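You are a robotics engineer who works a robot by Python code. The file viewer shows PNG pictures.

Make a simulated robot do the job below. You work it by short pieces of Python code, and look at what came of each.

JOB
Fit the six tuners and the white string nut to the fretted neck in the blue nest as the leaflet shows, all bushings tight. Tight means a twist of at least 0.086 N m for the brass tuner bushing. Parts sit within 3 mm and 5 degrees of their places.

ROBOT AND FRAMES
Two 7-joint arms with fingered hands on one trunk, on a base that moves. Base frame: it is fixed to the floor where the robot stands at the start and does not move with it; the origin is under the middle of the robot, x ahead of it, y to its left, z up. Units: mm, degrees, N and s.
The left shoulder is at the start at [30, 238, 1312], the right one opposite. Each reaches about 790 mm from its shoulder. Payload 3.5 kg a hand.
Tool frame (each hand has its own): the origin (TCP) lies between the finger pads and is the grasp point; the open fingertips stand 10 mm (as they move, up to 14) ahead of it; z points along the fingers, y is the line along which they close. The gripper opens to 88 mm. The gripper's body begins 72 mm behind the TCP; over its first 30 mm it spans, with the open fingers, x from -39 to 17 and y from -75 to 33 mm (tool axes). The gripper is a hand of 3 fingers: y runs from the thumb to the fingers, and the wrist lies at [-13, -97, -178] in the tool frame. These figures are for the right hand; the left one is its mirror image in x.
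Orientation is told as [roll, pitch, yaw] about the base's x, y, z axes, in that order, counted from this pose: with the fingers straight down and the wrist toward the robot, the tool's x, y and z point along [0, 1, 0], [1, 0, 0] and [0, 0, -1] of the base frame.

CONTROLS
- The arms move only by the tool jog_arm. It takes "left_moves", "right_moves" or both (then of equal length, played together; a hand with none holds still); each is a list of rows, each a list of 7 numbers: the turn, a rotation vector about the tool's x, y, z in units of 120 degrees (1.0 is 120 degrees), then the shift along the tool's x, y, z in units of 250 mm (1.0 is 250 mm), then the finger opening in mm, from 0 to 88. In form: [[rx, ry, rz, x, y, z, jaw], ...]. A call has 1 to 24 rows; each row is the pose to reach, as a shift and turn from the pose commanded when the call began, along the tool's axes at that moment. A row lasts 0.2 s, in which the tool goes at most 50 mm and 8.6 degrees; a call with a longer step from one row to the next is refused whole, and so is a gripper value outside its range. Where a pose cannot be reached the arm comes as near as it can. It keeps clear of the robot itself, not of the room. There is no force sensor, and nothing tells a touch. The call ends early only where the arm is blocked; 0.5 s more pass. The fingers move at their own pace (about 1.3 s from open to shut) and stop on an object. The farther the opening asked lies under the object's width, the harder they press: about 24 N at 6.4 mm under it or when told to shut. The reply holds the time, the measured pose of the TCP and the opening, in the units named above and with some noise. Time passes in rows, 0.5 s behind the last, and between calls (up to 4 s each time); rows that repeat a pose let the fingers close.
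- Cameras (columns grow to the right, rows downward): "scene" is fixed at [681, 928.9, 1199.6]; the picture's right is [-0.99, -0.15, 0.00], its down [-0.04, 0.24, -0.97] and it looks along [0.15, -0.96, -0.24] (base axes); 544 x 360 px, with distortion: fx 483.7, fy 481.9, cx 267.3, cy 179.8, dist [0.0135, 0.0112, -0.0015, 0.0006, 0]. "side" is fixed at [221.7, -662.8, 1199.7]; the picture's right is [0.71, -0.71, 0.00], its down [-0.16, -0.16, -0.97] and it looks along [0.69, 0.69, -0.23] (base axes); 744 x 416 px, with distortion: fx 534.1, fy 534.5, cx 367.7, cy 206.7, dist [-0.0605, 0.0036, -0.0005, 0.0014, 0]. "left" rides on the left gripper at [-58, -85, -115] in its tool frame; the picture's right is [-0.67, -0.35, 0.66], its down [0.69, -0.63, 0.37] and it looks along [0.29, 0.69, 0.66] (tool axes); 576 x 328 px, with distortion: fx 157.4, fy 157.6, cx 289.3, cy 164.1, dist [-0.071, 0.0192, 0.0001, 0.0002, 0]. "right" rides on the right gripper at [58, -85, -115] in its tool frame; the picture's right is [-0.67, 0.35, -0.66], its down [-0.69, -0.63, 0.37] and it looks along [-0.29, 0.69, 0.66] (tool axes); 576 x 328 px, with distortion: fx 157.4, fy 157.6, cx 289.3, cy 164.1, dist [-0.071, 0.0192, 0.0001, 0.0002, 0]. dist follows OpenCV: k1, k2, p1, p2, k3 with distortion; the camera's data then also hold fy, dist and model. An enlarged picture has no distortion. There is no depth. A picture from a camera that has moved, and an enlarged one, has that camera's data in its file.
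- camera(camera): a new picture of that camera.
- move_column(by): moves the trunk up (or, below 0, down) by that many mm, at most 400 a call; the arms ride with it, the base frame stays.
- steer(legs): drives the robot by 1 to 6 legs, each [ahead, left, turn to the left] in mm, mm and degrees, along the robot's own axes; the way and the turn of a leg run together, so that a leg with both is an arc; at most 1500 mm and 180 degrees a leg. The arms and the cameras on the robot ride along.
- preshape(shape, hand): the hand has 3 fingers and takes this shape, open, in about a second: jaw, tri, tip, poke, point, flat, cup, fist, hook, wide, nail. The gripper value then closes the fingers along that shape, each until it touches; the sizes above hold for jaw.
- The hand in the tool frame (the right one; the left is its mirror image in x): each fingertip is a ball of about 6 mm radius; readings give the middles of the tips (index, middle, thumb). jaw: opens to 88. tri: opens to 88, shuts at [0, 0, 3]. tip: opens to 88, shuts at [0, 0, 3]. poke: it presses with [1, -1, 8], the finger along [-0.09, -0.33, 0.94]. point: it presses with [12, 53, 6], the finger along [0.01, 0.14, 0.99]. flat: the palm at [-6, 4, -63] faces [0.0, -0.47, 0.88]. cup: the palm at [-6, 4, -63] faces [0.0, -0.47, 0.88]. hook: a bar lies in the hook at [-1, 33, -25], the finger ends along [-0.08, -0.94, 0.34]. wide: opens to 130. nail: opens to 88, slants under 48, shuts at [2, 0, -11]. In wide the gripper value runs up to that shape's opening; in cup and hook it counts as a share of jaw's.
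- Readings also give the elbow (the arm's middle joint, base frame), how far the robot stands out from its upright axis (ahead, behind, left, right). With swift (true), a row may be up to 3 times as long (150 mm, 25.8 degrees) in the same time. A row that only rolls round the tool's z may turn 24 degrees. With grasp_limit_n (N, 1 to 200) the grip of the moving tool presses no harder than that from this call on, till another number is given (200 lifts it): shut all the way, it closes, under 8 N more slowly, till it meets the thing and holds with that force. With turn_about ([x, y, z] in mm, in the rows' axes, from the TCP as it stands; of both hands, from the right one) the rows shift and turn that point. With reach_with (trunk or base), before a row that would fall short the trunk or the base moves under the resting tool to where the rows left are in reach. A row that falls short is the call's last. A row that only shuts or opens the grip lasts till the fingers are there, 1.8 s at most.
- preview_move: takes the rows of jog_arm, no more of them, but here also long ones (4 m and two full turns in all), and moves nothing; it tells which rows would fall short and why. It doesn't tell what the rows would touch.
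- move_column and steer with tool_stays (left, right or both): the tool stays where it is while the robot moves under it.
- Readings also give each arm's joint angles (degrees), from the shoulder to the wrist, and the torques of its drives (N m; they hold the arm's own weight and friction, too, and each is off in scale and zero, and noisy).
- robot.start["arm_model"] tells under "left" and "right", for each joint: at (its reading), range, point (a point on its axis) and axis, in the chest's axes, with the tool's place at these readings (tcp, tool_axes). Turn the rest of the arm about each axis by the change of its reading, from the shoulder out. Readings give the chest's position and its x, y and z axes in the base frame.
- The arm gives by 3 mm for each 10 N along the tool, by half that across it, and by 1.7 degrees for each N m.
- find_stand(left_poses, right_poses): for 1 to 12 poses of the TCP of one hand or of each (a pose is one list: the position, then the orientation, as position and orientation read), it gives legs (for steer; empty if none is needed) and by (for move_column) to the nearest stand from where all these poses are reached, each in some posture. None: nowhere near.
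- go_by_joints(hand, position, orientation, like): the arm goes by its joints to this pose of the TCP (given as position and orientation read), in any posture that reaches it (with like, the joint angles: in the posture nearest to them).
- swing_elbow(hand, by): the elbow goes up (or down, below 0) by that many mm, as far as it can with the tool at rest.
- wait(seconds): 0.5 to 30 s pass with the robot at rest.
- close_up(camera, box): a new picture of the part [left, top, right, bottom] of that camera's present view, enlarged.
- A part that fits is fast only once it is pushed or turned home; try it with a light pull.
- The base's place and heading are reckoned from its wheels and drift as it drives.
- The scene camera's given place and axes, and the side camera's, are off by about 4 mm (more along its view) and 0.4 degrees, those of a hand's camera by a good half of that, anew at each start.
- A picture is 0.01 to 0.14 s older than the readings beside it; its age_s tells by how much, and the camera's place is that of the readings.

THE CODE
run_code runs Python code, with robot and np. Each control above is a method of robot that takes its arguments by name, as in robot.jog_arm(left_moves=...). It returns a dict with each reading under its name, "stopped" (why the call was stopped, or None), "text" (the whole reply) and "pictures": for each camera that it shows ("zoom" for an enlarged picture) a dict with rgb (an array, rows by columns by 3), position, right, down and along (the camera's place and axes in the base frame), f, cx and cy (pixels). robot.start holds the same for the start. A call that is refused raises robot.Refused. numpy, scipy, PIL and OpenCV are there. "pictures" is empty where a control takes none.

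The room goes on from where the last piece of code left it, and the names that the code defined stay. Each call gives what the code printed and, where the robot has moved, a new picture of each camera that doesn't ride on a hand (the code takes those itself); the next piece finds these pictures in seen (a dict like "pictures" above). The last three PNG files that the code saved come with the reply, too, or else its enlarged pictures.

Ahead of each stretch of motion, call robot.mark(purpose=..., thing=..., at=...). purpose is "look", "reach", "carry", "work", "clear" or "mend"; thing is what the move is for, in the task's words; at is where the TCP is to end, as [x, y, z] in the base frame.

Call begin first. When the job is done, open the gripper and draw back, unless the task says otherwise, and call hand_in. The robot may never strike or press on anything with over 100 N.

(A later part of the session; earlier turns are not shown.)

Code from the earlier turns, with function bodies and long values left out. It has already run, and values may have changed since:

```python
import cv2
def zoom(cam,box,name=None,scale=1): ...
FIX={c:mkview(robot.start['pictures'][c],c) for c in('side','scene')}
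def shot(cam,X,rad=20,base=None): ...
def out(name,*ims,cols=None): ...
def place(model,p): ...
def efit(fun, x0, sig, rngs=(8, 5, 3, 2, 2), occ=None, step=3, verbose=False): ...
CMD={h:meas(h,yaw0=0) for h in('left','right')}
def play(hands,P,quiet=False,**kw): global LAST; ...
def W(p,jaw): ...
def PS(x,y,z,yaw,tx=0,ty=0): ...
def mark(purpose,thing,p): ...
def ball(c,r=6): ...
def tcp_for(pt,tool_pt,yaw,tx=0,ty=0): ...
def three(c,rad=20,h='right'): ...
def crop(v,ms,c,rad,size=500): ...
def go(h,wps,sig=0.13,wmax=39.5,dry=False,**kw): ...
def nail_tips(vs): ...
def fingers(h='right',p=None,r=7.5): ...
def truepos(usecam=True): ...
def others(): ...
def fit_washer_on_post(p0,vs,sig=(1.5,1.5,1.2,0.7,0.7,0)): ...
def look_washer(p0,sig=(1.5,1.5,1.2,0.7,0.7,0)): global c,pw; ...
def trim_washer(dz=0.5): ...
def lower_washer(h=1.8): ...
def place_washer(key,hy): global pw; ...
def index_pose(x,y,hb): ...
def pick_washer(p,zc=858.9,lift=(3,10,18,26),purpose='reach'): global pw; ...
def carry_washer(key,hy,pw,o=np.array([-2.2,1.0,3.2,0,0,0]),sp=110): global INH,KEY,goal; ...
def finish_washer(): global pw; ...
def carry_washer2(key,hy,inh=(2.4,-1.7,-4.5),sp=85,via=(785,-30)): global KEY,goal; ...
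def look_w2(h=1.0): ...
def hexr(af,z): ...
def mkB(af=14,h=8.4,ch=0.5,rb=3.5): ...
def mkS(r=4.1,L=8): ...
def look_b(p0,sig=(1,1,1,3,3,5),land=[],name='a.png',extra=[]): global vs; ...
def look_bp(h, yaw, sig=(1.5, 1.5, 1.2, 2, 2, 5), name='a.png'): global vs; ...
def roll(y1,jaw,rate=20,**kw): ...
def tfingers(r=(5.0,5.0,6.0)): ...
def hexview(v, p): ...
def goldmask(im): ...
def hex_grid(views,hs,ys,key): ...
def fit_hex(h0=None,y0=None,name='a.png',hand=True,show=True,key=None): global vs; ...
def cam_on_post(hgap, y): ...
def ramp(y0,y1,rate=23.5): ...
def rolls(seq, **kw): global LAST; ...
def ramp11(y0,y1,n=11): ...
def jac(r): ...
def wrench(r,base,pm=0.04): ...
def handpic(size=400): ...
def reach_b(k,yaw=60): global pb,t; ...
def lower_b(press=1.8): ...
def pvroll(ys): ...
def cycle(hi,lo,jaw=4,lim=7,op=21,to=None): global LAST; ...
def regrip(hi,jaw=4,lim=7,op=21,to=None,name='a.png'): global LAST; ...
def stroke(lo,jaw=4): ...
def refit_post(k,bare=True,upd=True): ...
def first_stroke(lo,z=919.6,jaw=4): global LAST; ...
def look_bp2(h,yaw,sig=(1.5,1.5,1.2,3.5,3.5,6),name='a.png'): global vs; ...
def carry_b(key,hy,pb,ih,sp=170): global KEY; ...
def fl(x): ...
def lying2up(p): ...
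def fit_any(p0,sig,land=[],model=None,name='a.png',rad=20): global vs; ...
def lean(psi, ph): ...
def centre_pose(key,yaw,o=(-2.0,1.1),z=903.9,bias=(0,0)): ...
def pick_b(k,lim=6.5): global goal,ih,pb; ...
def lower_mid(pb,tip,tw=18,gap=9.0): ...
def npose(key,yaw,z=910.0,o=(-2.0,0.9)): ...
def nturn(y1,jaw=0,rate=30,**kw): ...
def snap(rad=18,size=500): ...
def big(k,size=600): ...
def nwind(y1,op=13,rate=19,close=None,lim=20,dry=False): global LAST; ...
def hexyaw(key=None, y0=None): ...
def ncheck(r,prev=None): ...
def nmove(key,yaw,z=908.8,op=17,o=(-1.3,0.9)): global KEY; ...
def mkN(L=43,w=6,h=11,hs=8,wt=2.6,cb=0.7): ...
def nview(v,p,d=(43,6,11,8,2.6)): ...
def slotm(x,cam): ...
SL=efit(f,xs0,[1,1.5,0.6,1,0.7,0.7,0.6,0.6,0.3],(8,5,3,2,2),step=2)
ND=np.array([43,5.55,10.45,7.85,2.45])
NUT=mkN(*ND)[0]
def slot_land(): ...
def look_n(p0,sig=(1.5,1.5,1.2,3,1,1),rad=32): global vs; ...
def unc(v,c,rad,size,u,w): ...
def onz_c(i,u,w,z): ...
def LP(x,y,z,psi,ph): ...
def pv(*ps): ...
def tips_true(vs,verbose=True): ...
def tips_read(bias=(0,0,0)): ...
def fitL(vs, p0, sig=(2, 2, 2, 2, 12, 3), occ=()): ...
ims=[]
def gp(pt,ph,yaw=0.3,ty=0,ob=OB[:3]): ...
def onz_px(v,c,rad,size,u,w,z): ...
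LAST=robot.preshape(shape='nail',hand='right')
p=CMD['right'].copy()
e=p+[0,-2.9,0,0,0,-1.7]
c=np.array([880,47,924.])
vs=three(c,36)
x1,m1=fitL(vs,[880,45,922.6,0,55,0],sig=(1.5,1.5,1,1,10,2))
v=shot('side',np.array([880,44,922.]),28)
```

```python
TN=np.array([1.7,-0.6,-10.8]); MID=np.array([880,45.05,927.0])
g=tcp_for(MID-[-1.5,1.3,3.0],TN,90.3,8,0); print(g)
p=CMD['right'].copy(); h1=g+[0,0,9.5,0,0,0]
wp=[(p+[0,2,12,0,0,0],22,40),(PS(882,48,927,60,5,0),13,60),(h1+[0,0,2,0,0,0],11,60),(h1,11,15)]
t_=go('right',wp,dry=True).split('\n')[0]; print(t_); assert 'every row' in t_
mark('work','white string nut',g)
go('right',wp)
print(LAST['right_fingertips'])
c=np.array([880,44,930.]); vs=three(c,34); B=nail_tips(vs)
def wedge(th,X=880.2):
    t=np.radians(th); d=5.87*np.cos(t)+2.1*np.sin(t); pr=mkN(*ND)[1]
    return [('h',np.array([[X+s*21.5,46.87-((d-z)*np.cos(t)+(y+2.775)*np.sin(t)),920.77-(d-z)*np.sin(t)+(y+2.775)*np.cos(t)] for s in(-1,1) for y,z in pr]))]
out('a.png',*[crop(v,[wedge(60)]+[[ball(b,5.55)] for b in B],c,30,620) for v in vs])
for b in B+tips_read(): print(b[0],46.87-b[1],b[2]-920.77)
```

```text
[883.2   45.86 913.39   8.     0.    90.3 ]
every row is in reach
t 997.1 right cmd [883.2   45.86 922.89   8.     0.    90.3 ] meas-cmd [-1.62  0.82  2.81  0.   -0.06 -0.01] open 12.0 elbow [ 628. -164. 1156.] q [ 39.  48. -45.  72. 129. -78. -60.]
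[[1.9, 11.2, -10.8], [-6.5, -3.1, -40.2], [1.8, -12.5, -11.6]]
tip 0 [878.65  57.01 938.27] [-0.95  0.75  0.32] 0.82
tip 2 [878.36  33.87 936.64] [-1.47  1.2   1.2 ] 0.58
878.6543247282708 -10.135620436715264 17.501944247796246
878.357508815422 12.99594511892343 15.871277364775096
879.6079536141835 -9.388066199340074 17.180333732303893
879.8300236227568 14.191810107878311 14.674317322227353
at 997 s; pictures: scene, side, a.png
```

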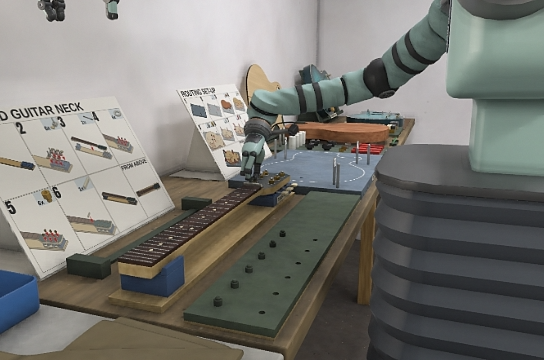

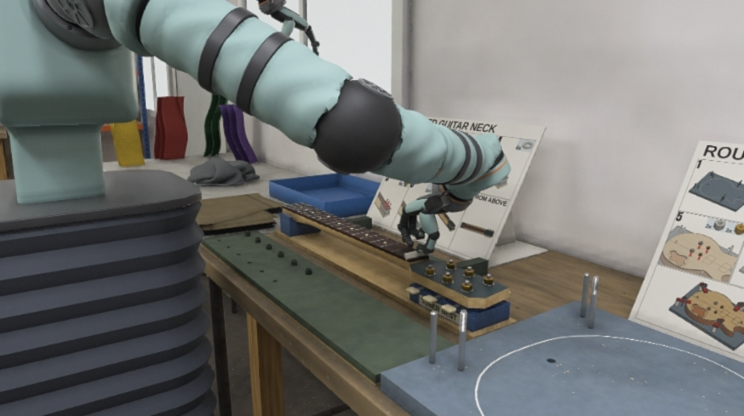

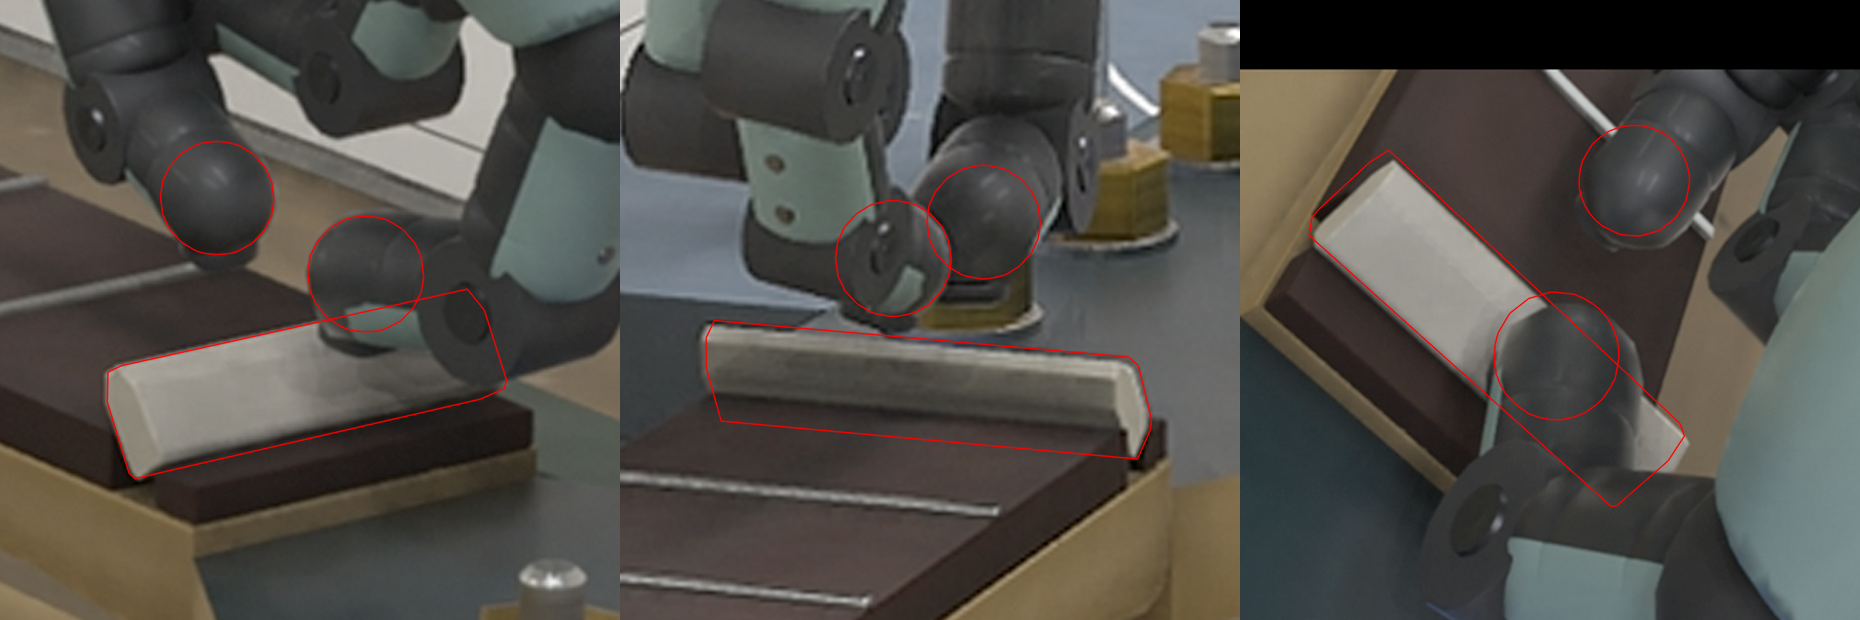

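```python
b0=LAST
g=CMD['right']+[1.5,-0.3,-9.9,0,0,0]
go('right',[(g+[0,0,2.5,0,0,0],11,16),(g,11,7)])
print(LAST['right_fingertips'],wrench(LAST,[b0])[0])
c=np.array([880,44,925.]); vs=three(c,32); B=nail_tips(vs)
out('a.png',*[crop(v,[wedge(60)]+[[ball(b,5.55)] for b in B],c,29,620) for v in vs])
for b in B+tips_read(): print(b[0],46.87-b[1],b[2]-920.77)
```

```text
t 998.3 right cmd [884.7   45.56 912.99   8.     0.    90.3 ] meas-cmd [-1.48 -0.49  3.61  0.   -0.07 -0.11] open 12.0 elbow [ 628. -158. 1154.] q [ 38.  46. -45.  70. 129. -78. -61.]
[[1.9, 11.2, -10.8], [-6.5, -3.1, -40.2], [1.8, -12.5, -11.6]] [ 0.34  0.03  0.12 -0.01 -0.01 -0.02]
tip 0 [879.76  57.07 928.87] [-1.5   2.43  0.02] 0.64
tip 2 [880.28  32.03 928.28] [-1.16  0.97  1.93] 0.4
879.7629905919385 -10.199915815574947 8.102623598965351
880.2806698574649 14.835903037219978 7.507909476730674
881.2633261788603 -7.774448251241871 8.08033373230387
881.4442412222184 15.80577972686541 5.57431732222733
at 998 s; pictures: scene, side, a.png
```

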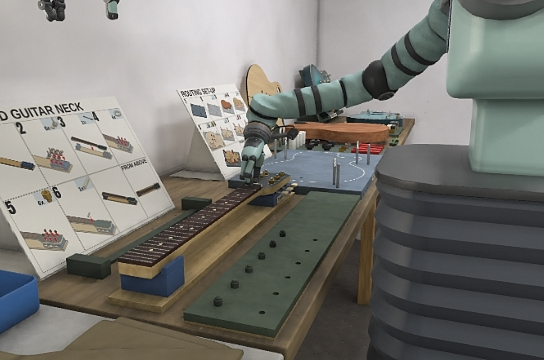

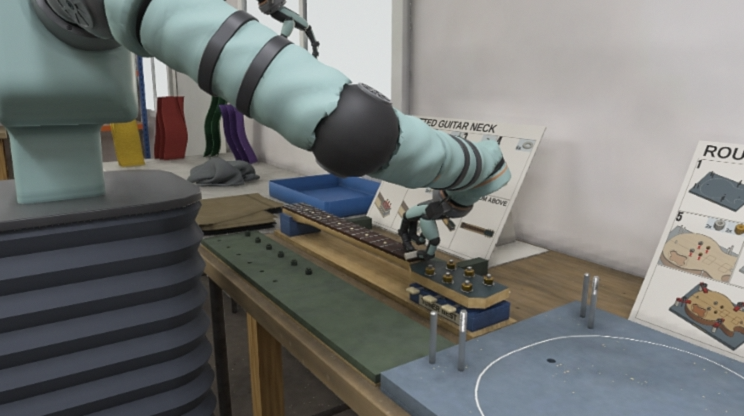

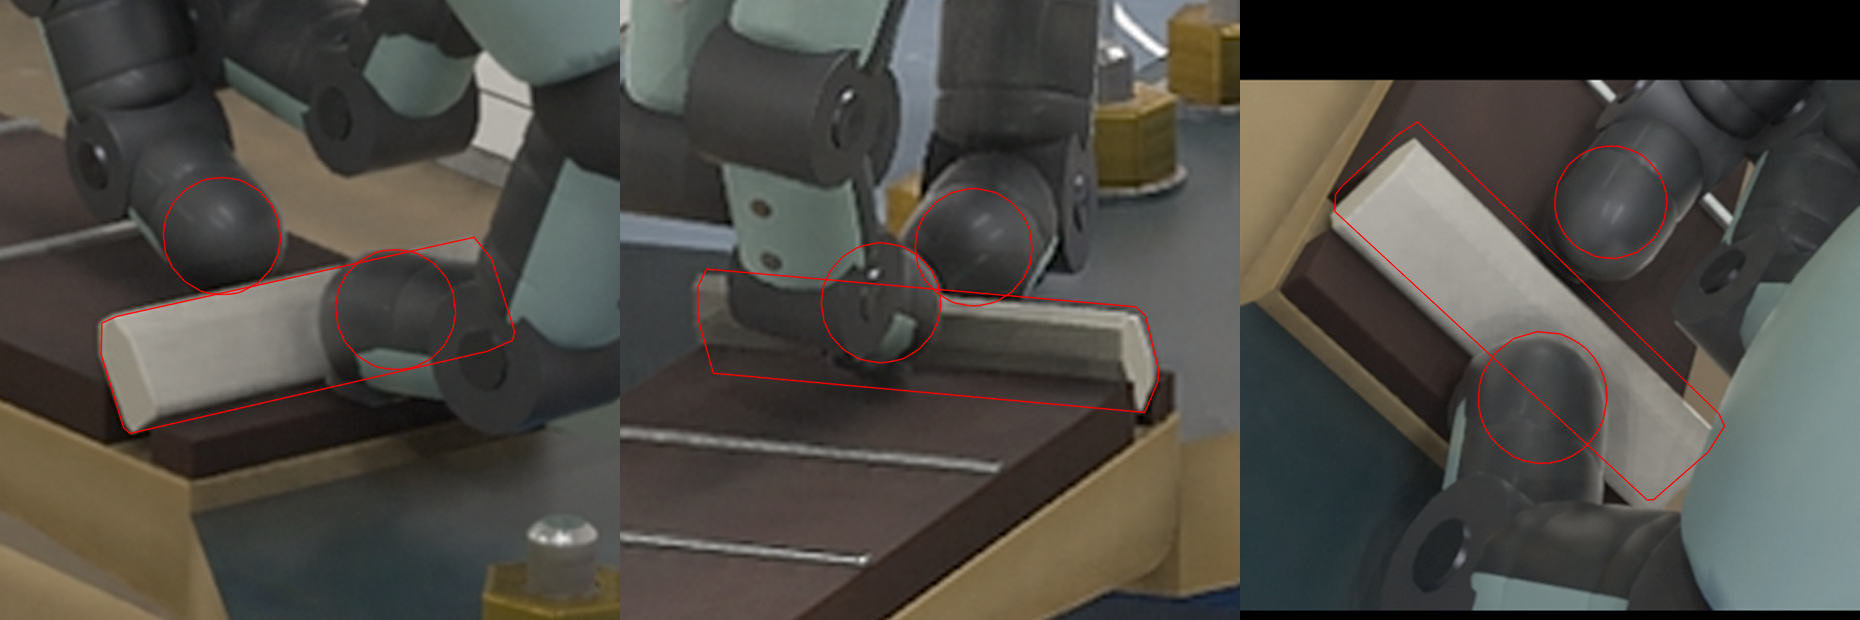

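```python
g=CMD['right']+[0,0,-0.7,0,0,0]
play(['right'],np.array([W(g,11),W(g,4),W(g,4)]),grasp_limit_n=4)
print(LAST['right_fingertips'],wrench(LAST,[b0])[0])
vs=three(c,32)
out('a.png',*[crop(v,[],c,29,620) for v in vs])
for b in tips_read(): print(b[0],46.87-b[1],b[2]-920.77)
```

```text
t 999.9 right cmd [884.7   45.56 912.29   8.     0.    90.3 ] meas-cmd [-1.87  0.45  3.71  0.   -0.07 -0.11] open 4.8 elbow [ 628. -158. 1154.] q [ 38.  46. -45.  70. 129. -78. -61.]
[[3.6, 8.0, -9.9], [-6.5, -3.1, -40.2], [2.1, -9.1, -11.4]] [-0.13 -0.02  0.42 -0.01 -0.01  0.  ]
879.1883981919524 -5.66881427530577 6.140801721786602
880.7456080089887 11.468562117907368 5.248934050510911
at 1001 s; pictures: scene, side, a.png
```

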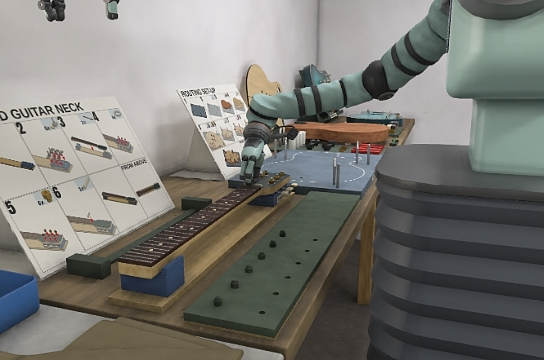

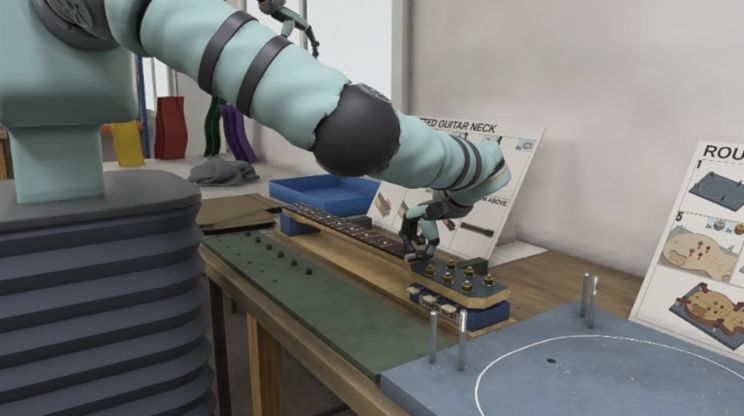

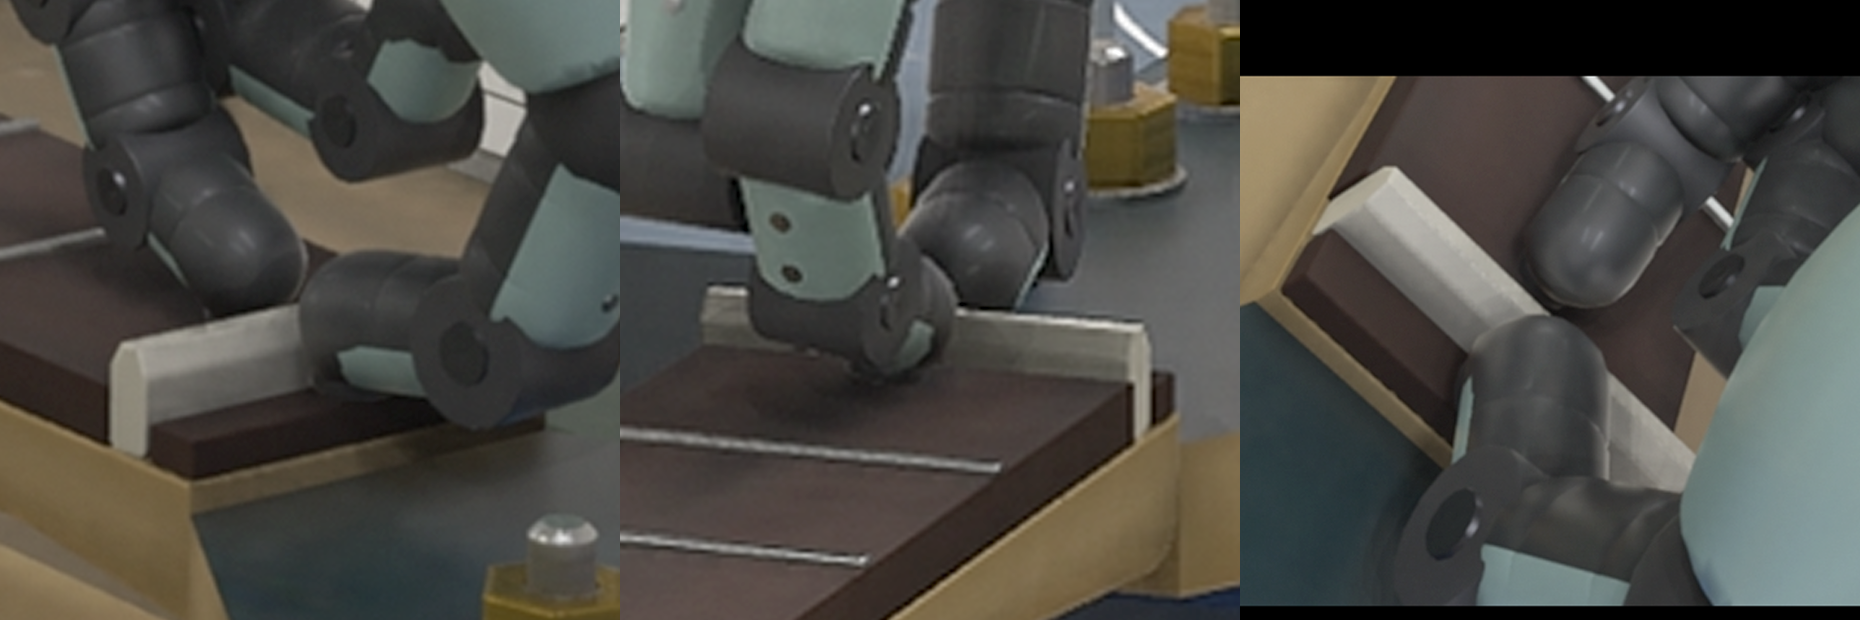

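```python
def seatfit(vs,occ=True):
    FB=('h',np.array([[X,Y,Z] for X in(858.4,901.6) for Y in(46.9,120) for Z in(914.9,920.77)])); LIP=('h',np.array([[X,Y,Z] for X in(858.4,901.6) for Y in(34.5,41) for Z in(914.9,918.67)]))
    fx=[v for v in vs if v.cam in FIX]
    x=efit(lambda x:[(v,place(NUT,x)) for v in fx],[880,43.93,915.1,0,0,-0.07],[1.5,0.15,1,0.5,1,0.1],(8,6,4,3,2,2),occ=lambda v:([LIP] if v.cam=='side' else [FB])+(fingers() if occ else []),verbose=True)
    print('nut-seat',x[:3]-[SL[0],SL[1],SL[7]],x[3:]); return x
xn=seatfit(vs)
cn=np.array([859,44,919.5])
out('a.png',*[crop(v,[place(NUT,xn)],c,29,620) for v in vs]); out('b.png',*[crop(shot(k,cn,12),[],cn,10,620) for k in('side','scene','right')])
```

```text
n 47 inl 0.96 sd [0.21 0.14 0.22 0.49 0.62 0.1 ]
nut-seat [0.34 0.07 0.08] [-0.08  0.16 -0.08]
at 1001 s; pictures: a.png, b.png
```

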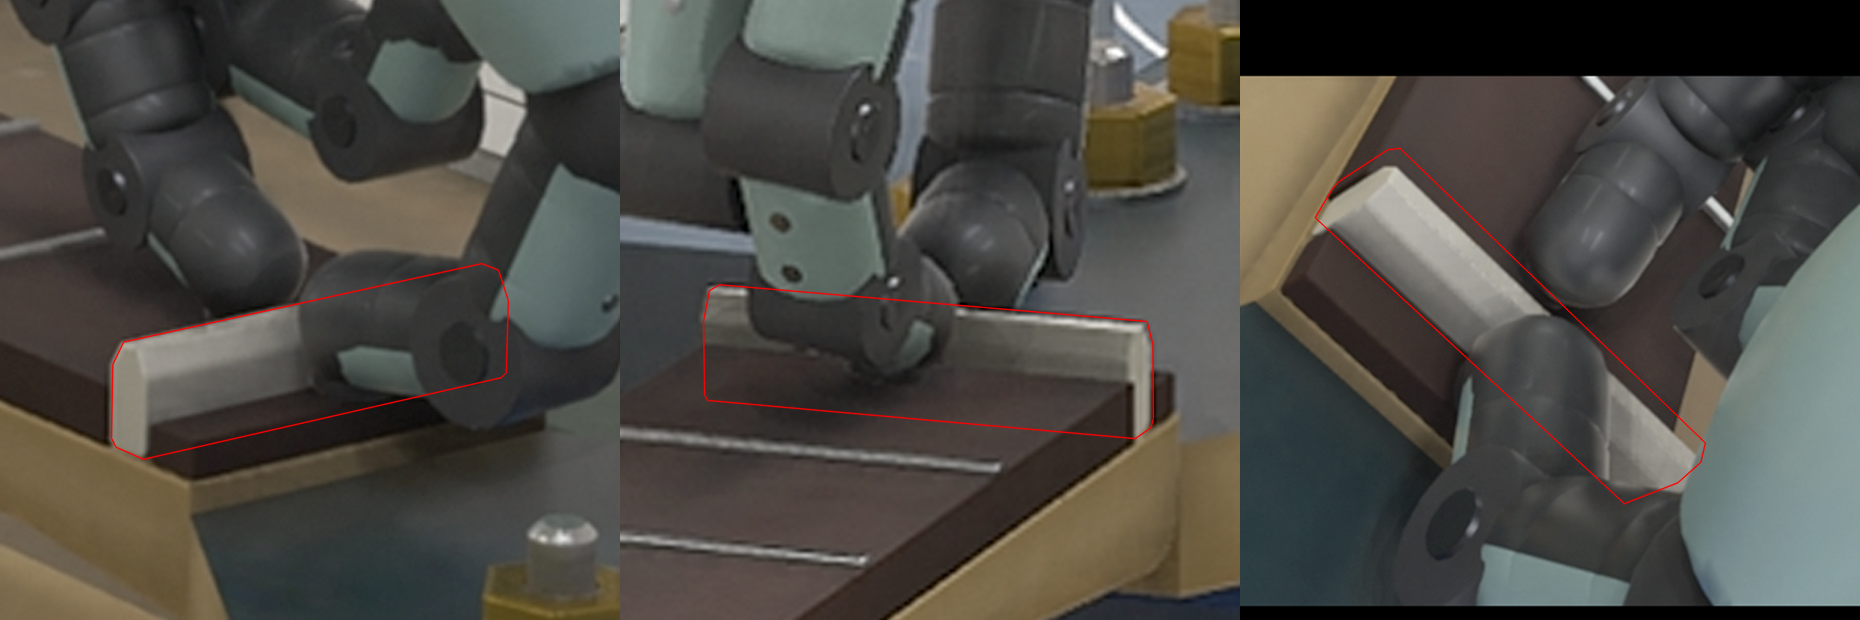

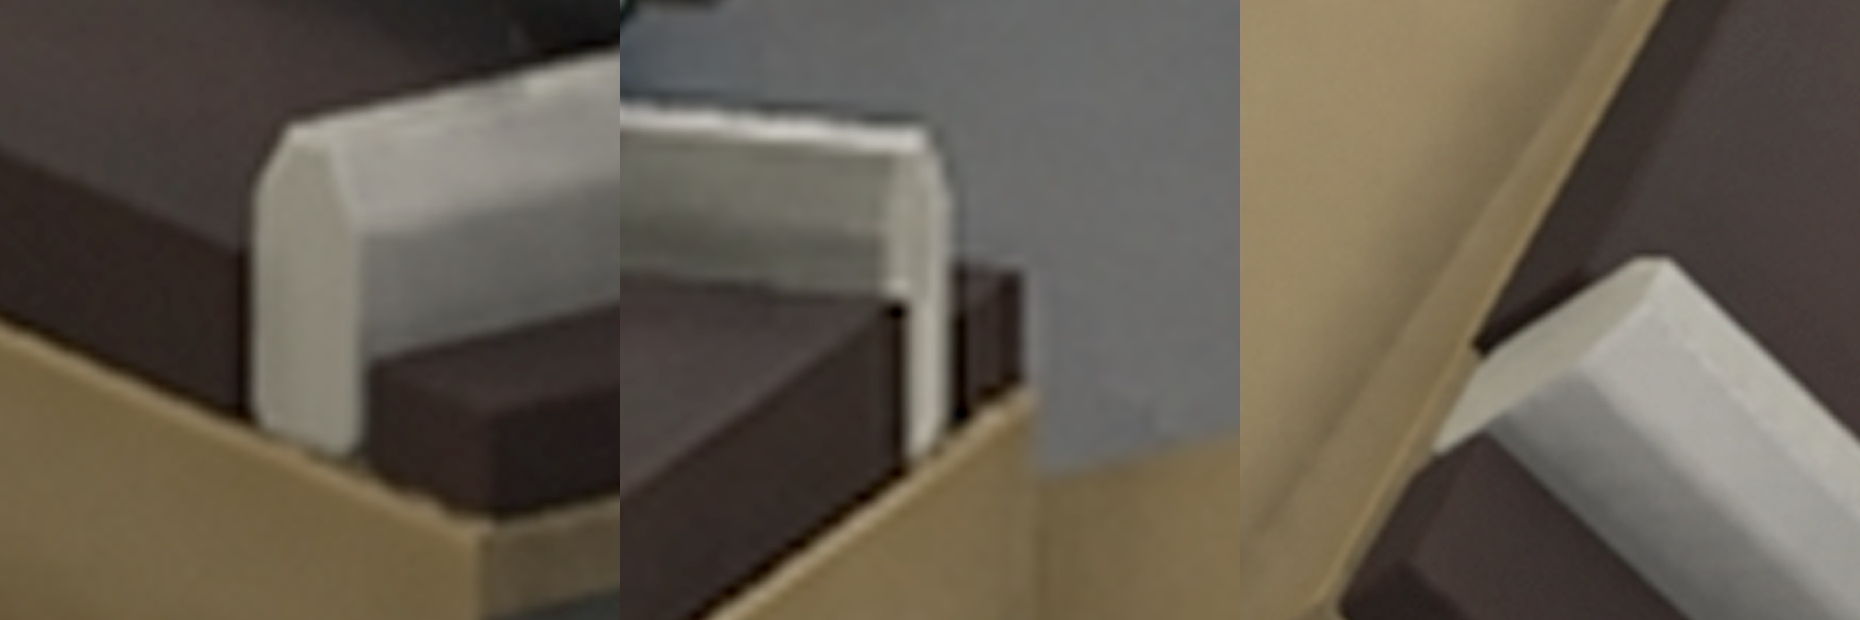

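```python
p1=zoom('scene',[50,172,140,245]); p2=zoom('scene',[0,180,70,250]); p3=zoom('scene',[95,165,170,215])
out('a.png',*[cv2.resize(np.asarray(p['rgb']).astype(np.uint8),None,fx=900/p['rgb'].shape[1],fy=900/p['rgb'].shape[1],interpolation=cv2.INTER_CUBIC) for p in(p1,p3)])
```

```text
at 1001 s; pictures: a.png
```

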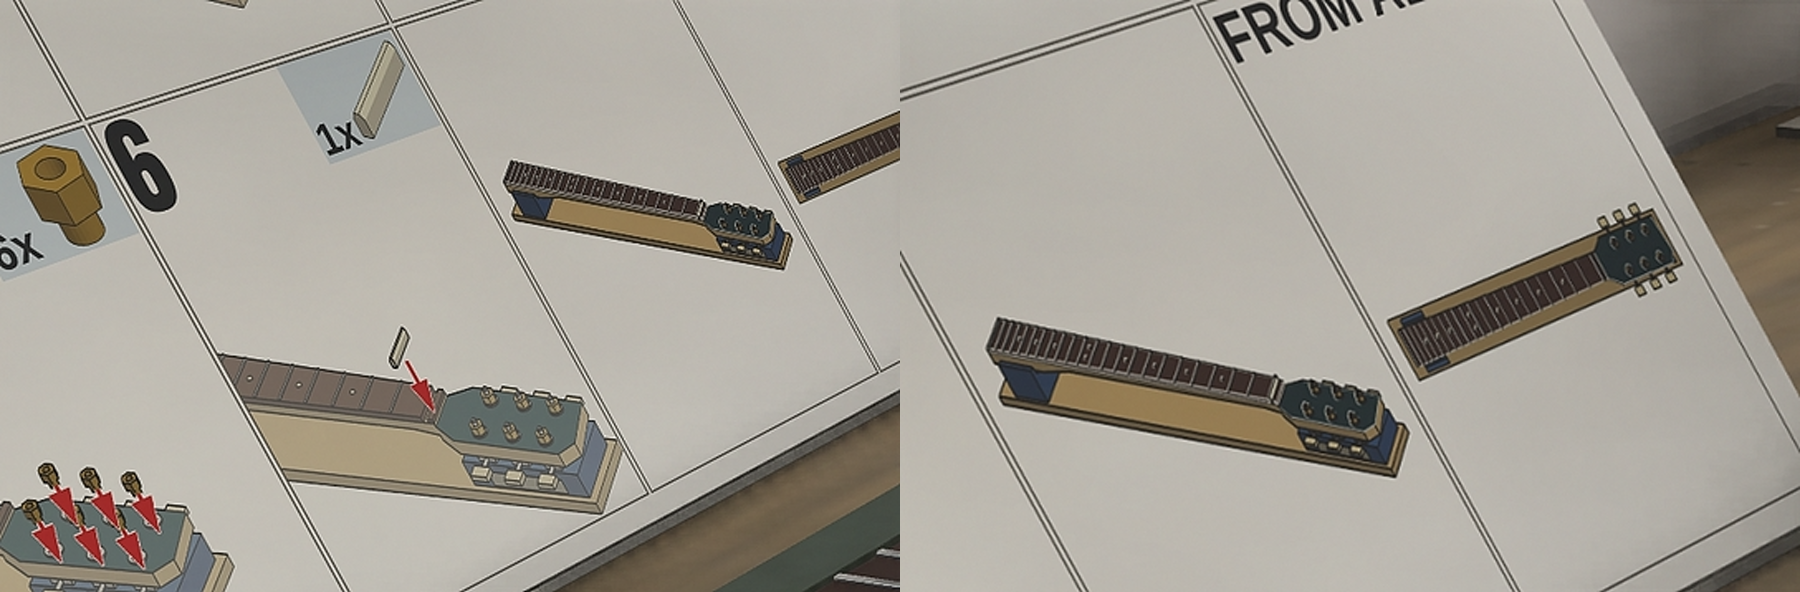

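```python
p=CMD['right'].copy(); h=PS(p[0]+0.8,p[1]-0.8,919.5,90.3,3,0)
mark('work','white string nut',h-[0,0,8,0,0,0])
go('right',[(p+[0,0,4,0,0,0],4,15),(h,4,12),(h,0,12,0.45)],grasp_limit_n=12)
print(LAST['right_fingertips'])
c=np.array([880,44,927.]); vs=three(c,30); B=nail_tips(vs); xn=seatfit(vs)
out('a.png',*[crop(v,[place(NUT,xn)],c,27,620) for v in vs])
for b in B+tips_read(): print(b[0],b[1]-43.93,b[2]-925.35)
```

```text
t 1003.4 right cmd [885.5   44.76 919.5    3.     0.    90.3 ] meas-cmd [-1.19 -0.09  2.3   0.4  -0.09 -0.2 ] open 0.0 elbow [ 633. -161. 1165.] q [ 40.  48. -47.  73. 124. -77. -56.]
[[3.1, 4.1, -10.7], [-6.7, -3.2, -43.3], [1.7, -4.4, -11.9]]
tip 0 [880.33  48.55 933.09] [-0.86  0.44  0.37] 0.56
tip 2 [881.42  39.   935.53] [-1.18 -0.56  2.12] 0.4
n 79 inl 0.97 sd [0.21 0.13 0.12 0.49 0.47 0.1 ]
nut-seat [0.73 0.1  0.09] [-0.11  0.16 -0.08]
880.3273116613068 4.6234382638975475 7.736933665671131
881.4222791691602 -4.929599615906696 10.181268857028044
881.1870416650884 4.187719263618291 7.368905027611959
882.5998766516911 -4.366178893715052 8.065125980040534
at 1003 s; pictures: scene, side, a.png
```

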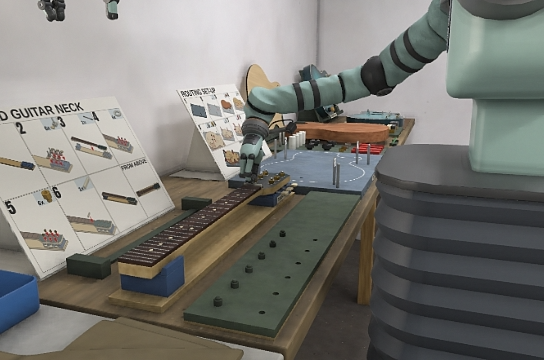

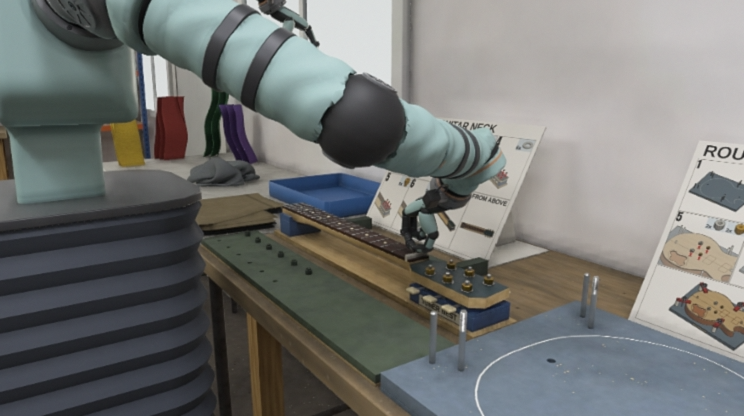

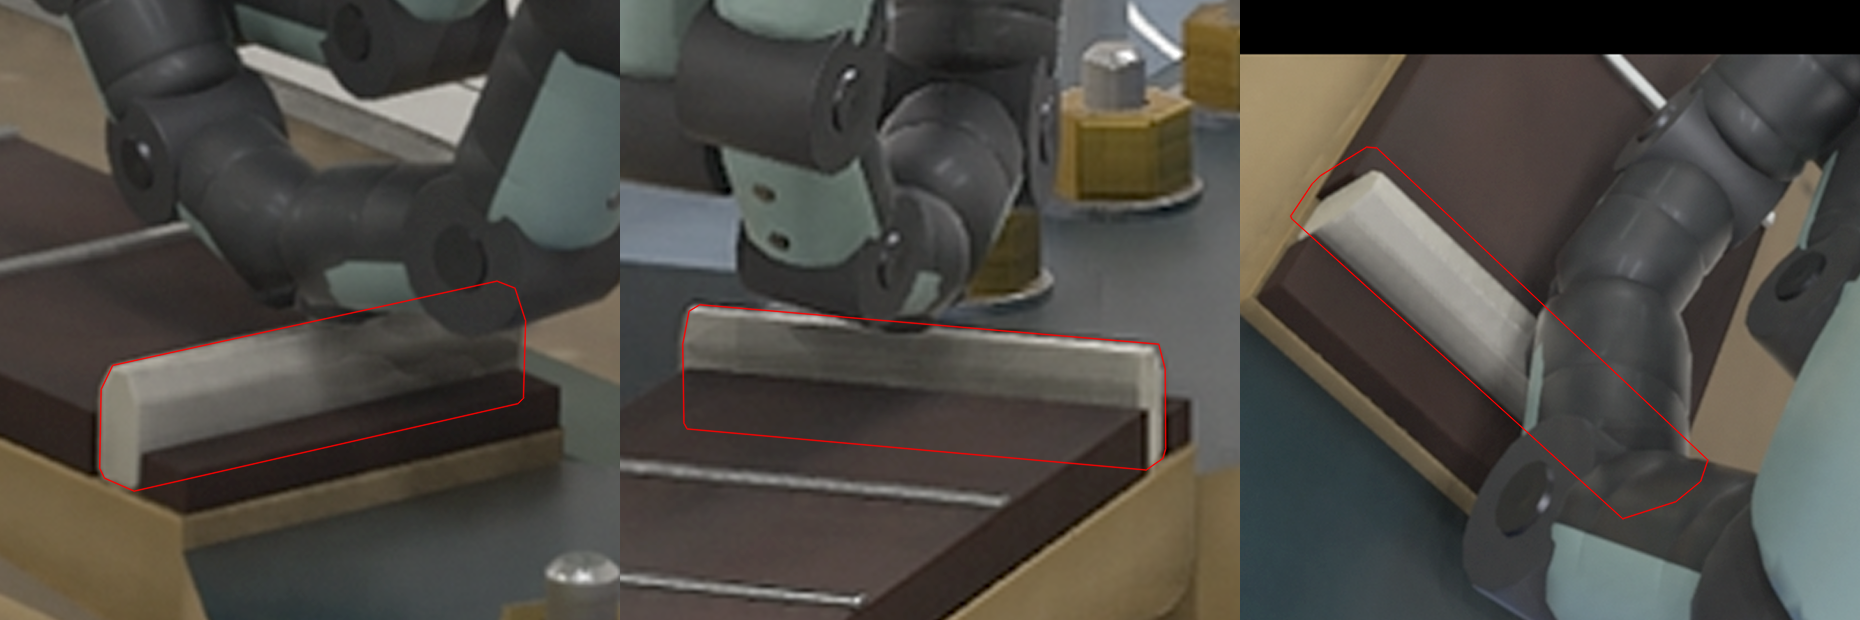

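```python
b1=LAST; p=CMD['right'].copy(); e=p+[-0.3,0,-7.3,0,0,0]
go('right',[(e,0,10)],grasp_limit_n=20)
print(LAST['right_fingertips'],wrench(LAST,[b1])[0])
vs=three(c,30); xn=seatfit(vs)
out('a.png',*[crop(v,[],c,27,620) for v in vs])
for b in tips_read(): print(b[0],b[1]-43.93,b[2]-925.35)
```

```text
t 1004.7 right cmd [885.2   44.76 912.2    3.     0.    90.3 ] meas-cmd [-2.04  0.09  6.6  -0.1  -0.19 -0.11] open 0.0 elbow [ 634. -161. 1163.] q [ 40.  47. -47.  73. 124. -77. -56.]
[[3.9, 3.2, -10.9], [-7.7, -2.7, -49.8], [2.3, -4.3, -12.1]] [-0.13  0.98 -9.85 -0.01  0.02  0.06]
n 61 inl 0.92 sd [0.23 0.13 0.16 0.49 0.53 0.1 ]
nut-seat [ 0.62  0.09 -0.03] [-0.1   0.22 -0.08]
879.2083963934773 3.548770291118551 4.4842759736296784
880.8305474082164 -3.9970022173811586 5.308862740047402
at 1005 s; pictures: scene, side, a.png
```

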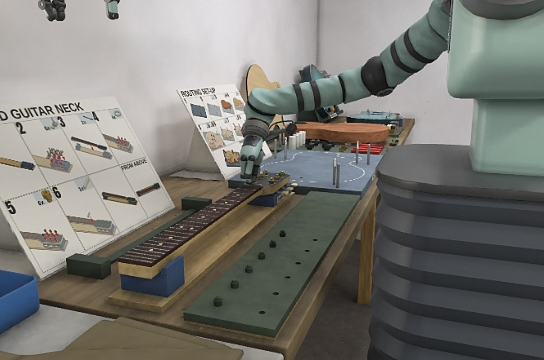

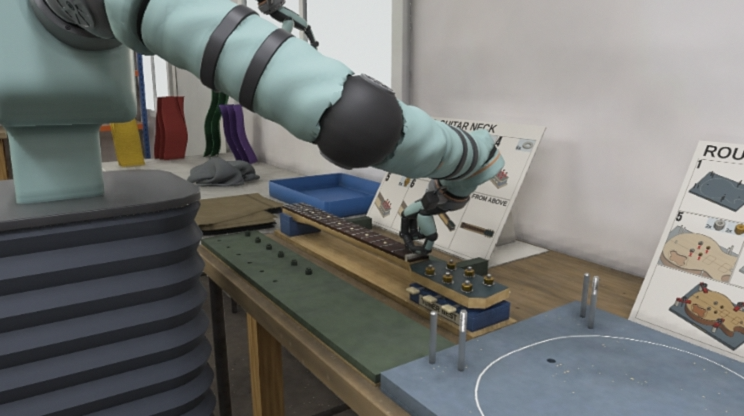

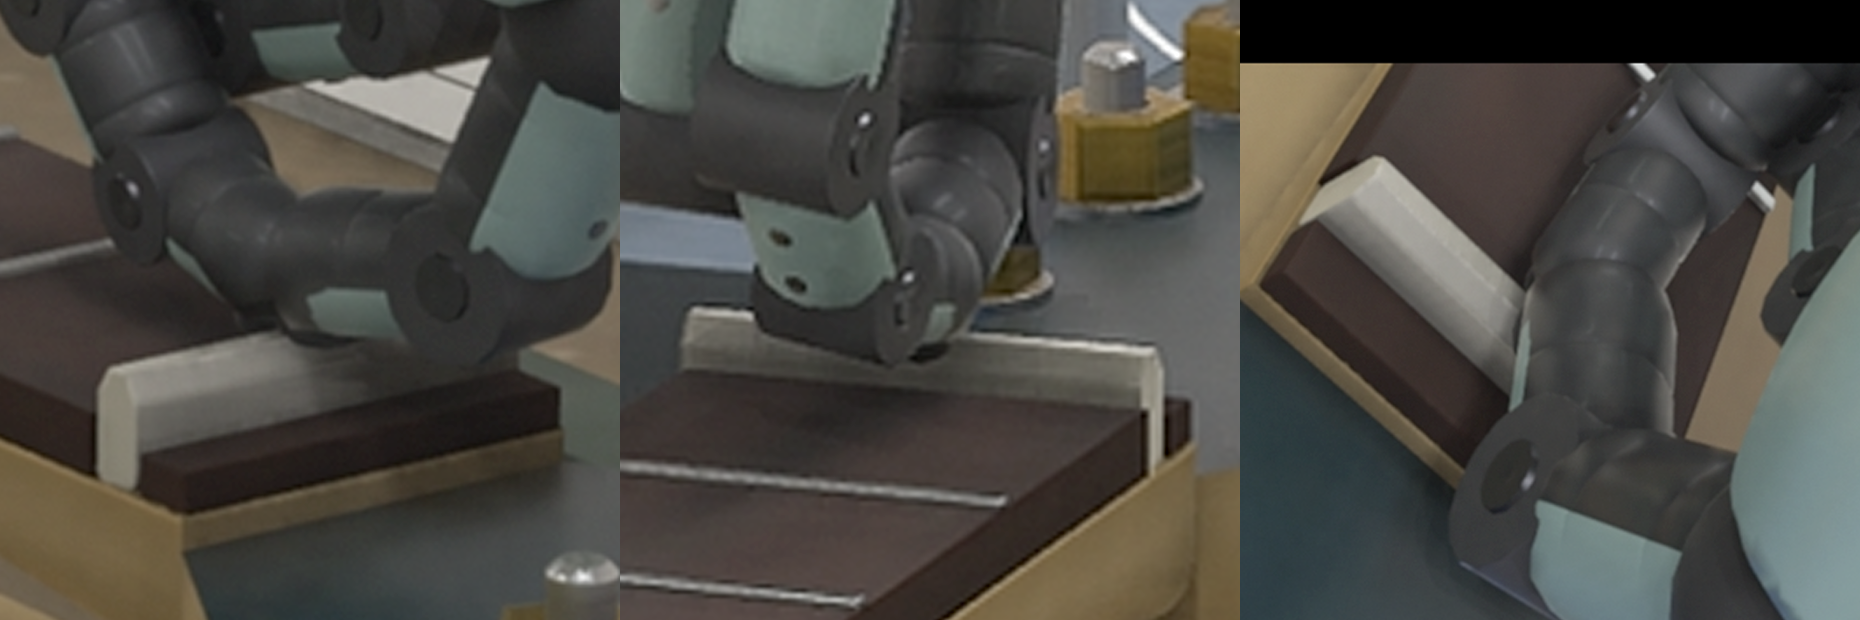

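```python
p=CMD['right'].copy()
go('right',[(p+[0,0,-4.2,0,0,0],0,10)])
print(LAST['right_fingertips'],wrench(LAST,[b1])[0])
vs=three(c,30); xn=seatfit(vs); ims=[crop(v,[],c,27,620) for v in vs]
g=PS(884.9,44.7,913.4,90.3,5,0)
mark('work','white string nut',g)
go('right',[(p+[0,0,4.5,0,0,0],0,20),(p+[0,0,5.5,0,0,0],8,10,0.3),(g,8,12)],grasp_limit_n=5)
print(LAST['right_fingertips'],wrench(LAST,[b1])[0])
vs=three(c,30); xn=seatfit(vs)
out('a.png',*ims,*[crop(v,[],c,27,620) for v in vs],cols=3)
for b in tips_read(): print(b[0],b[1]-43.93,b[2]-920.77)
```

```text
STOP time: 1005.7
left_position: [1000.9, 337.9, 1252.9]
left_orientation: [-0.1, -0.3, -10.9]
left_opening: 71.2
left_shape: jaw
left_fingertips: [[-4.9, 40.5, 3.6], [8.4, 41.3, 3.4], [0.1, -41.6, 3.2]]
left_joint angles: [77.4, 75.3, -54.3, 109.8, 101.2, -94.3, 81.7]
left_joint torques: [13.21, 4.48, 5.37, -0.09, 0.01, 0.0, -0.15]
left_elbow: [759.6, 607.5, 1368.5]
right_position: [876.9, -122.7, 917.4]
right_orientation: [-0.2, -2.9, 79.2]
right_opening: 0.0
right_shape: nail
right_fingertips: [[3.6, 3.0, -12.3], [-7.7, -2.7, -49.8], [1.9, -4.5, -13.1]]
right_joint angles: [40.4, 47.1, -47.3, 72.1, 123.9, -76.7, -56.2]
right_joint torques: [5.35, 5.05, 0.36, -1.7, -1.47, -0.42, -0.31]
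right_elbow: [595.8, -272.1, 1161.4]
right joints allow a turn about the tool's z of: [200.0, -180.0]
trunk travel left (down, up): [-380.0, 75.0]
robot x, y, heading: [455.2, 182.3, -10.9]
stands out: [562.0, 265.0, 542.0, 494.0]
chest position: [437.0, 187.5, 1305.0]
chest axes: [[0.9819, -0.1888, -0.0166], [0.1888, 0.982, -0.0007], [0.0164, -0.0024, 0.9999]]
Traceback (most recent call last):
  File "code388", line 2, in <module>
    go('right',[(p+[0,0,-4.2,0,0,0],0,10)])
    ~~^^^^^^^^^^^^^^^^^^^^^^^^^^^^^^^^^^^^^
  File "code38", line 3, in go
    def go(h,wps,sig=0.13,wmax=39.5,dry=False,**kw): return _go(h,wps,sig,wmax,dry,**kw)
                                                            ~~~^^^^^^^^^^^^^^^^^^^^^^^^^
  File "code21", line 53, in go
    return play([h],P,**kw)
  File "code21", line 43, in play
    if bad: print('STOP',r['text']); raise RuntimeError('stopped')
                                     ^^^^^^^^^^^^^^^^^^^^^^^^^^^^^
RuntimeError: stopped
at 1006 s; pictures: scene, side
```

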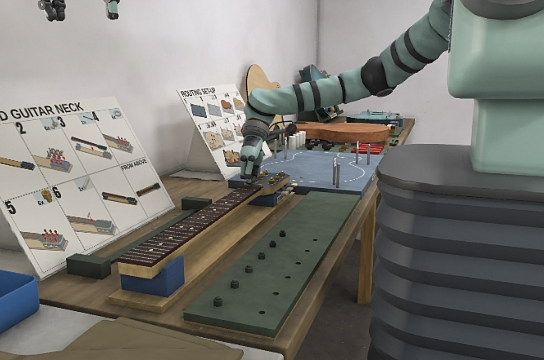

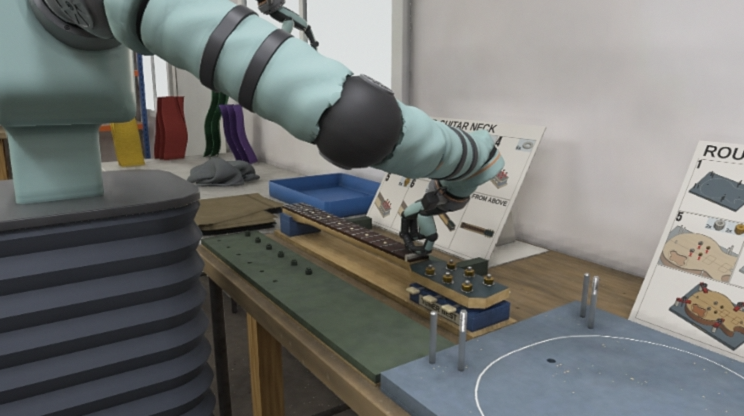

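```python
print(wrench(LAST,[b1])[0])
vs=three(c,30); xn=seatfit(vs); ims=[crop(v,[],c,27,620) for v in vs]
g=PS(884.9,44.7,913.4,90.3,5,0)
mark('work','white string nut',g)
go('right',[(p+[0,0,4.5,0,0,0],0,25),(p+[0,0,5.5,0,0,0],8,10,0.3),(g,8,12)],grasp_limit_n=5)
print(LAST['right_fingertips'],wrench(LAST,[b1])[0])
vs=three(c,30); xn=seatfit(vs)
out('a.png',*ims,*[crop(v,[],c,27,620) for v in vs],cols=3)
for b in tips_read(): print(b[0],b[1]-43.93,b[2]-920.77)
```

```text
[  3.3    2.26 -18.74  -0.04   0.01   0.05]
n 62 inl 0.85 sd [0.22 0.14 0.17 0.49 0.55 0.1 ]
nut-seat [ 0.65  0.09 -0.01] [-0.1   0.14 -0.08]
t 1007.4 right cmd [884.9  44.7 913.4   5.    0.   90.3] meas-cmd [-2.45  0.11  2.6  -0.1  -0.08 -0.1 ] open 7.5 elbow [ 628. -158. 1157.] q [ 39.  47. -46.  72. 126. -77. -58.]
[[2.5, 9.7, -9.9], [-7.5, -2.9, -39.1], [2.0, -10.8, -11.8]] [-0.84 -0.61  0.65  0.    0.   -0.06]
n 47 inl 1.00 sd [0.17 0.13 0.2  0.49 0.59 0.1 ]
nut-seat [0.85 0.02 0.05] [-0.01  0.03 -0.07]
879.901365349859 9.692453256977338 5.918000189002669
880.4699090325482 -10.893132588624624 6.060875919014734
at 1007 s; pictures: scene, side, a.png
```

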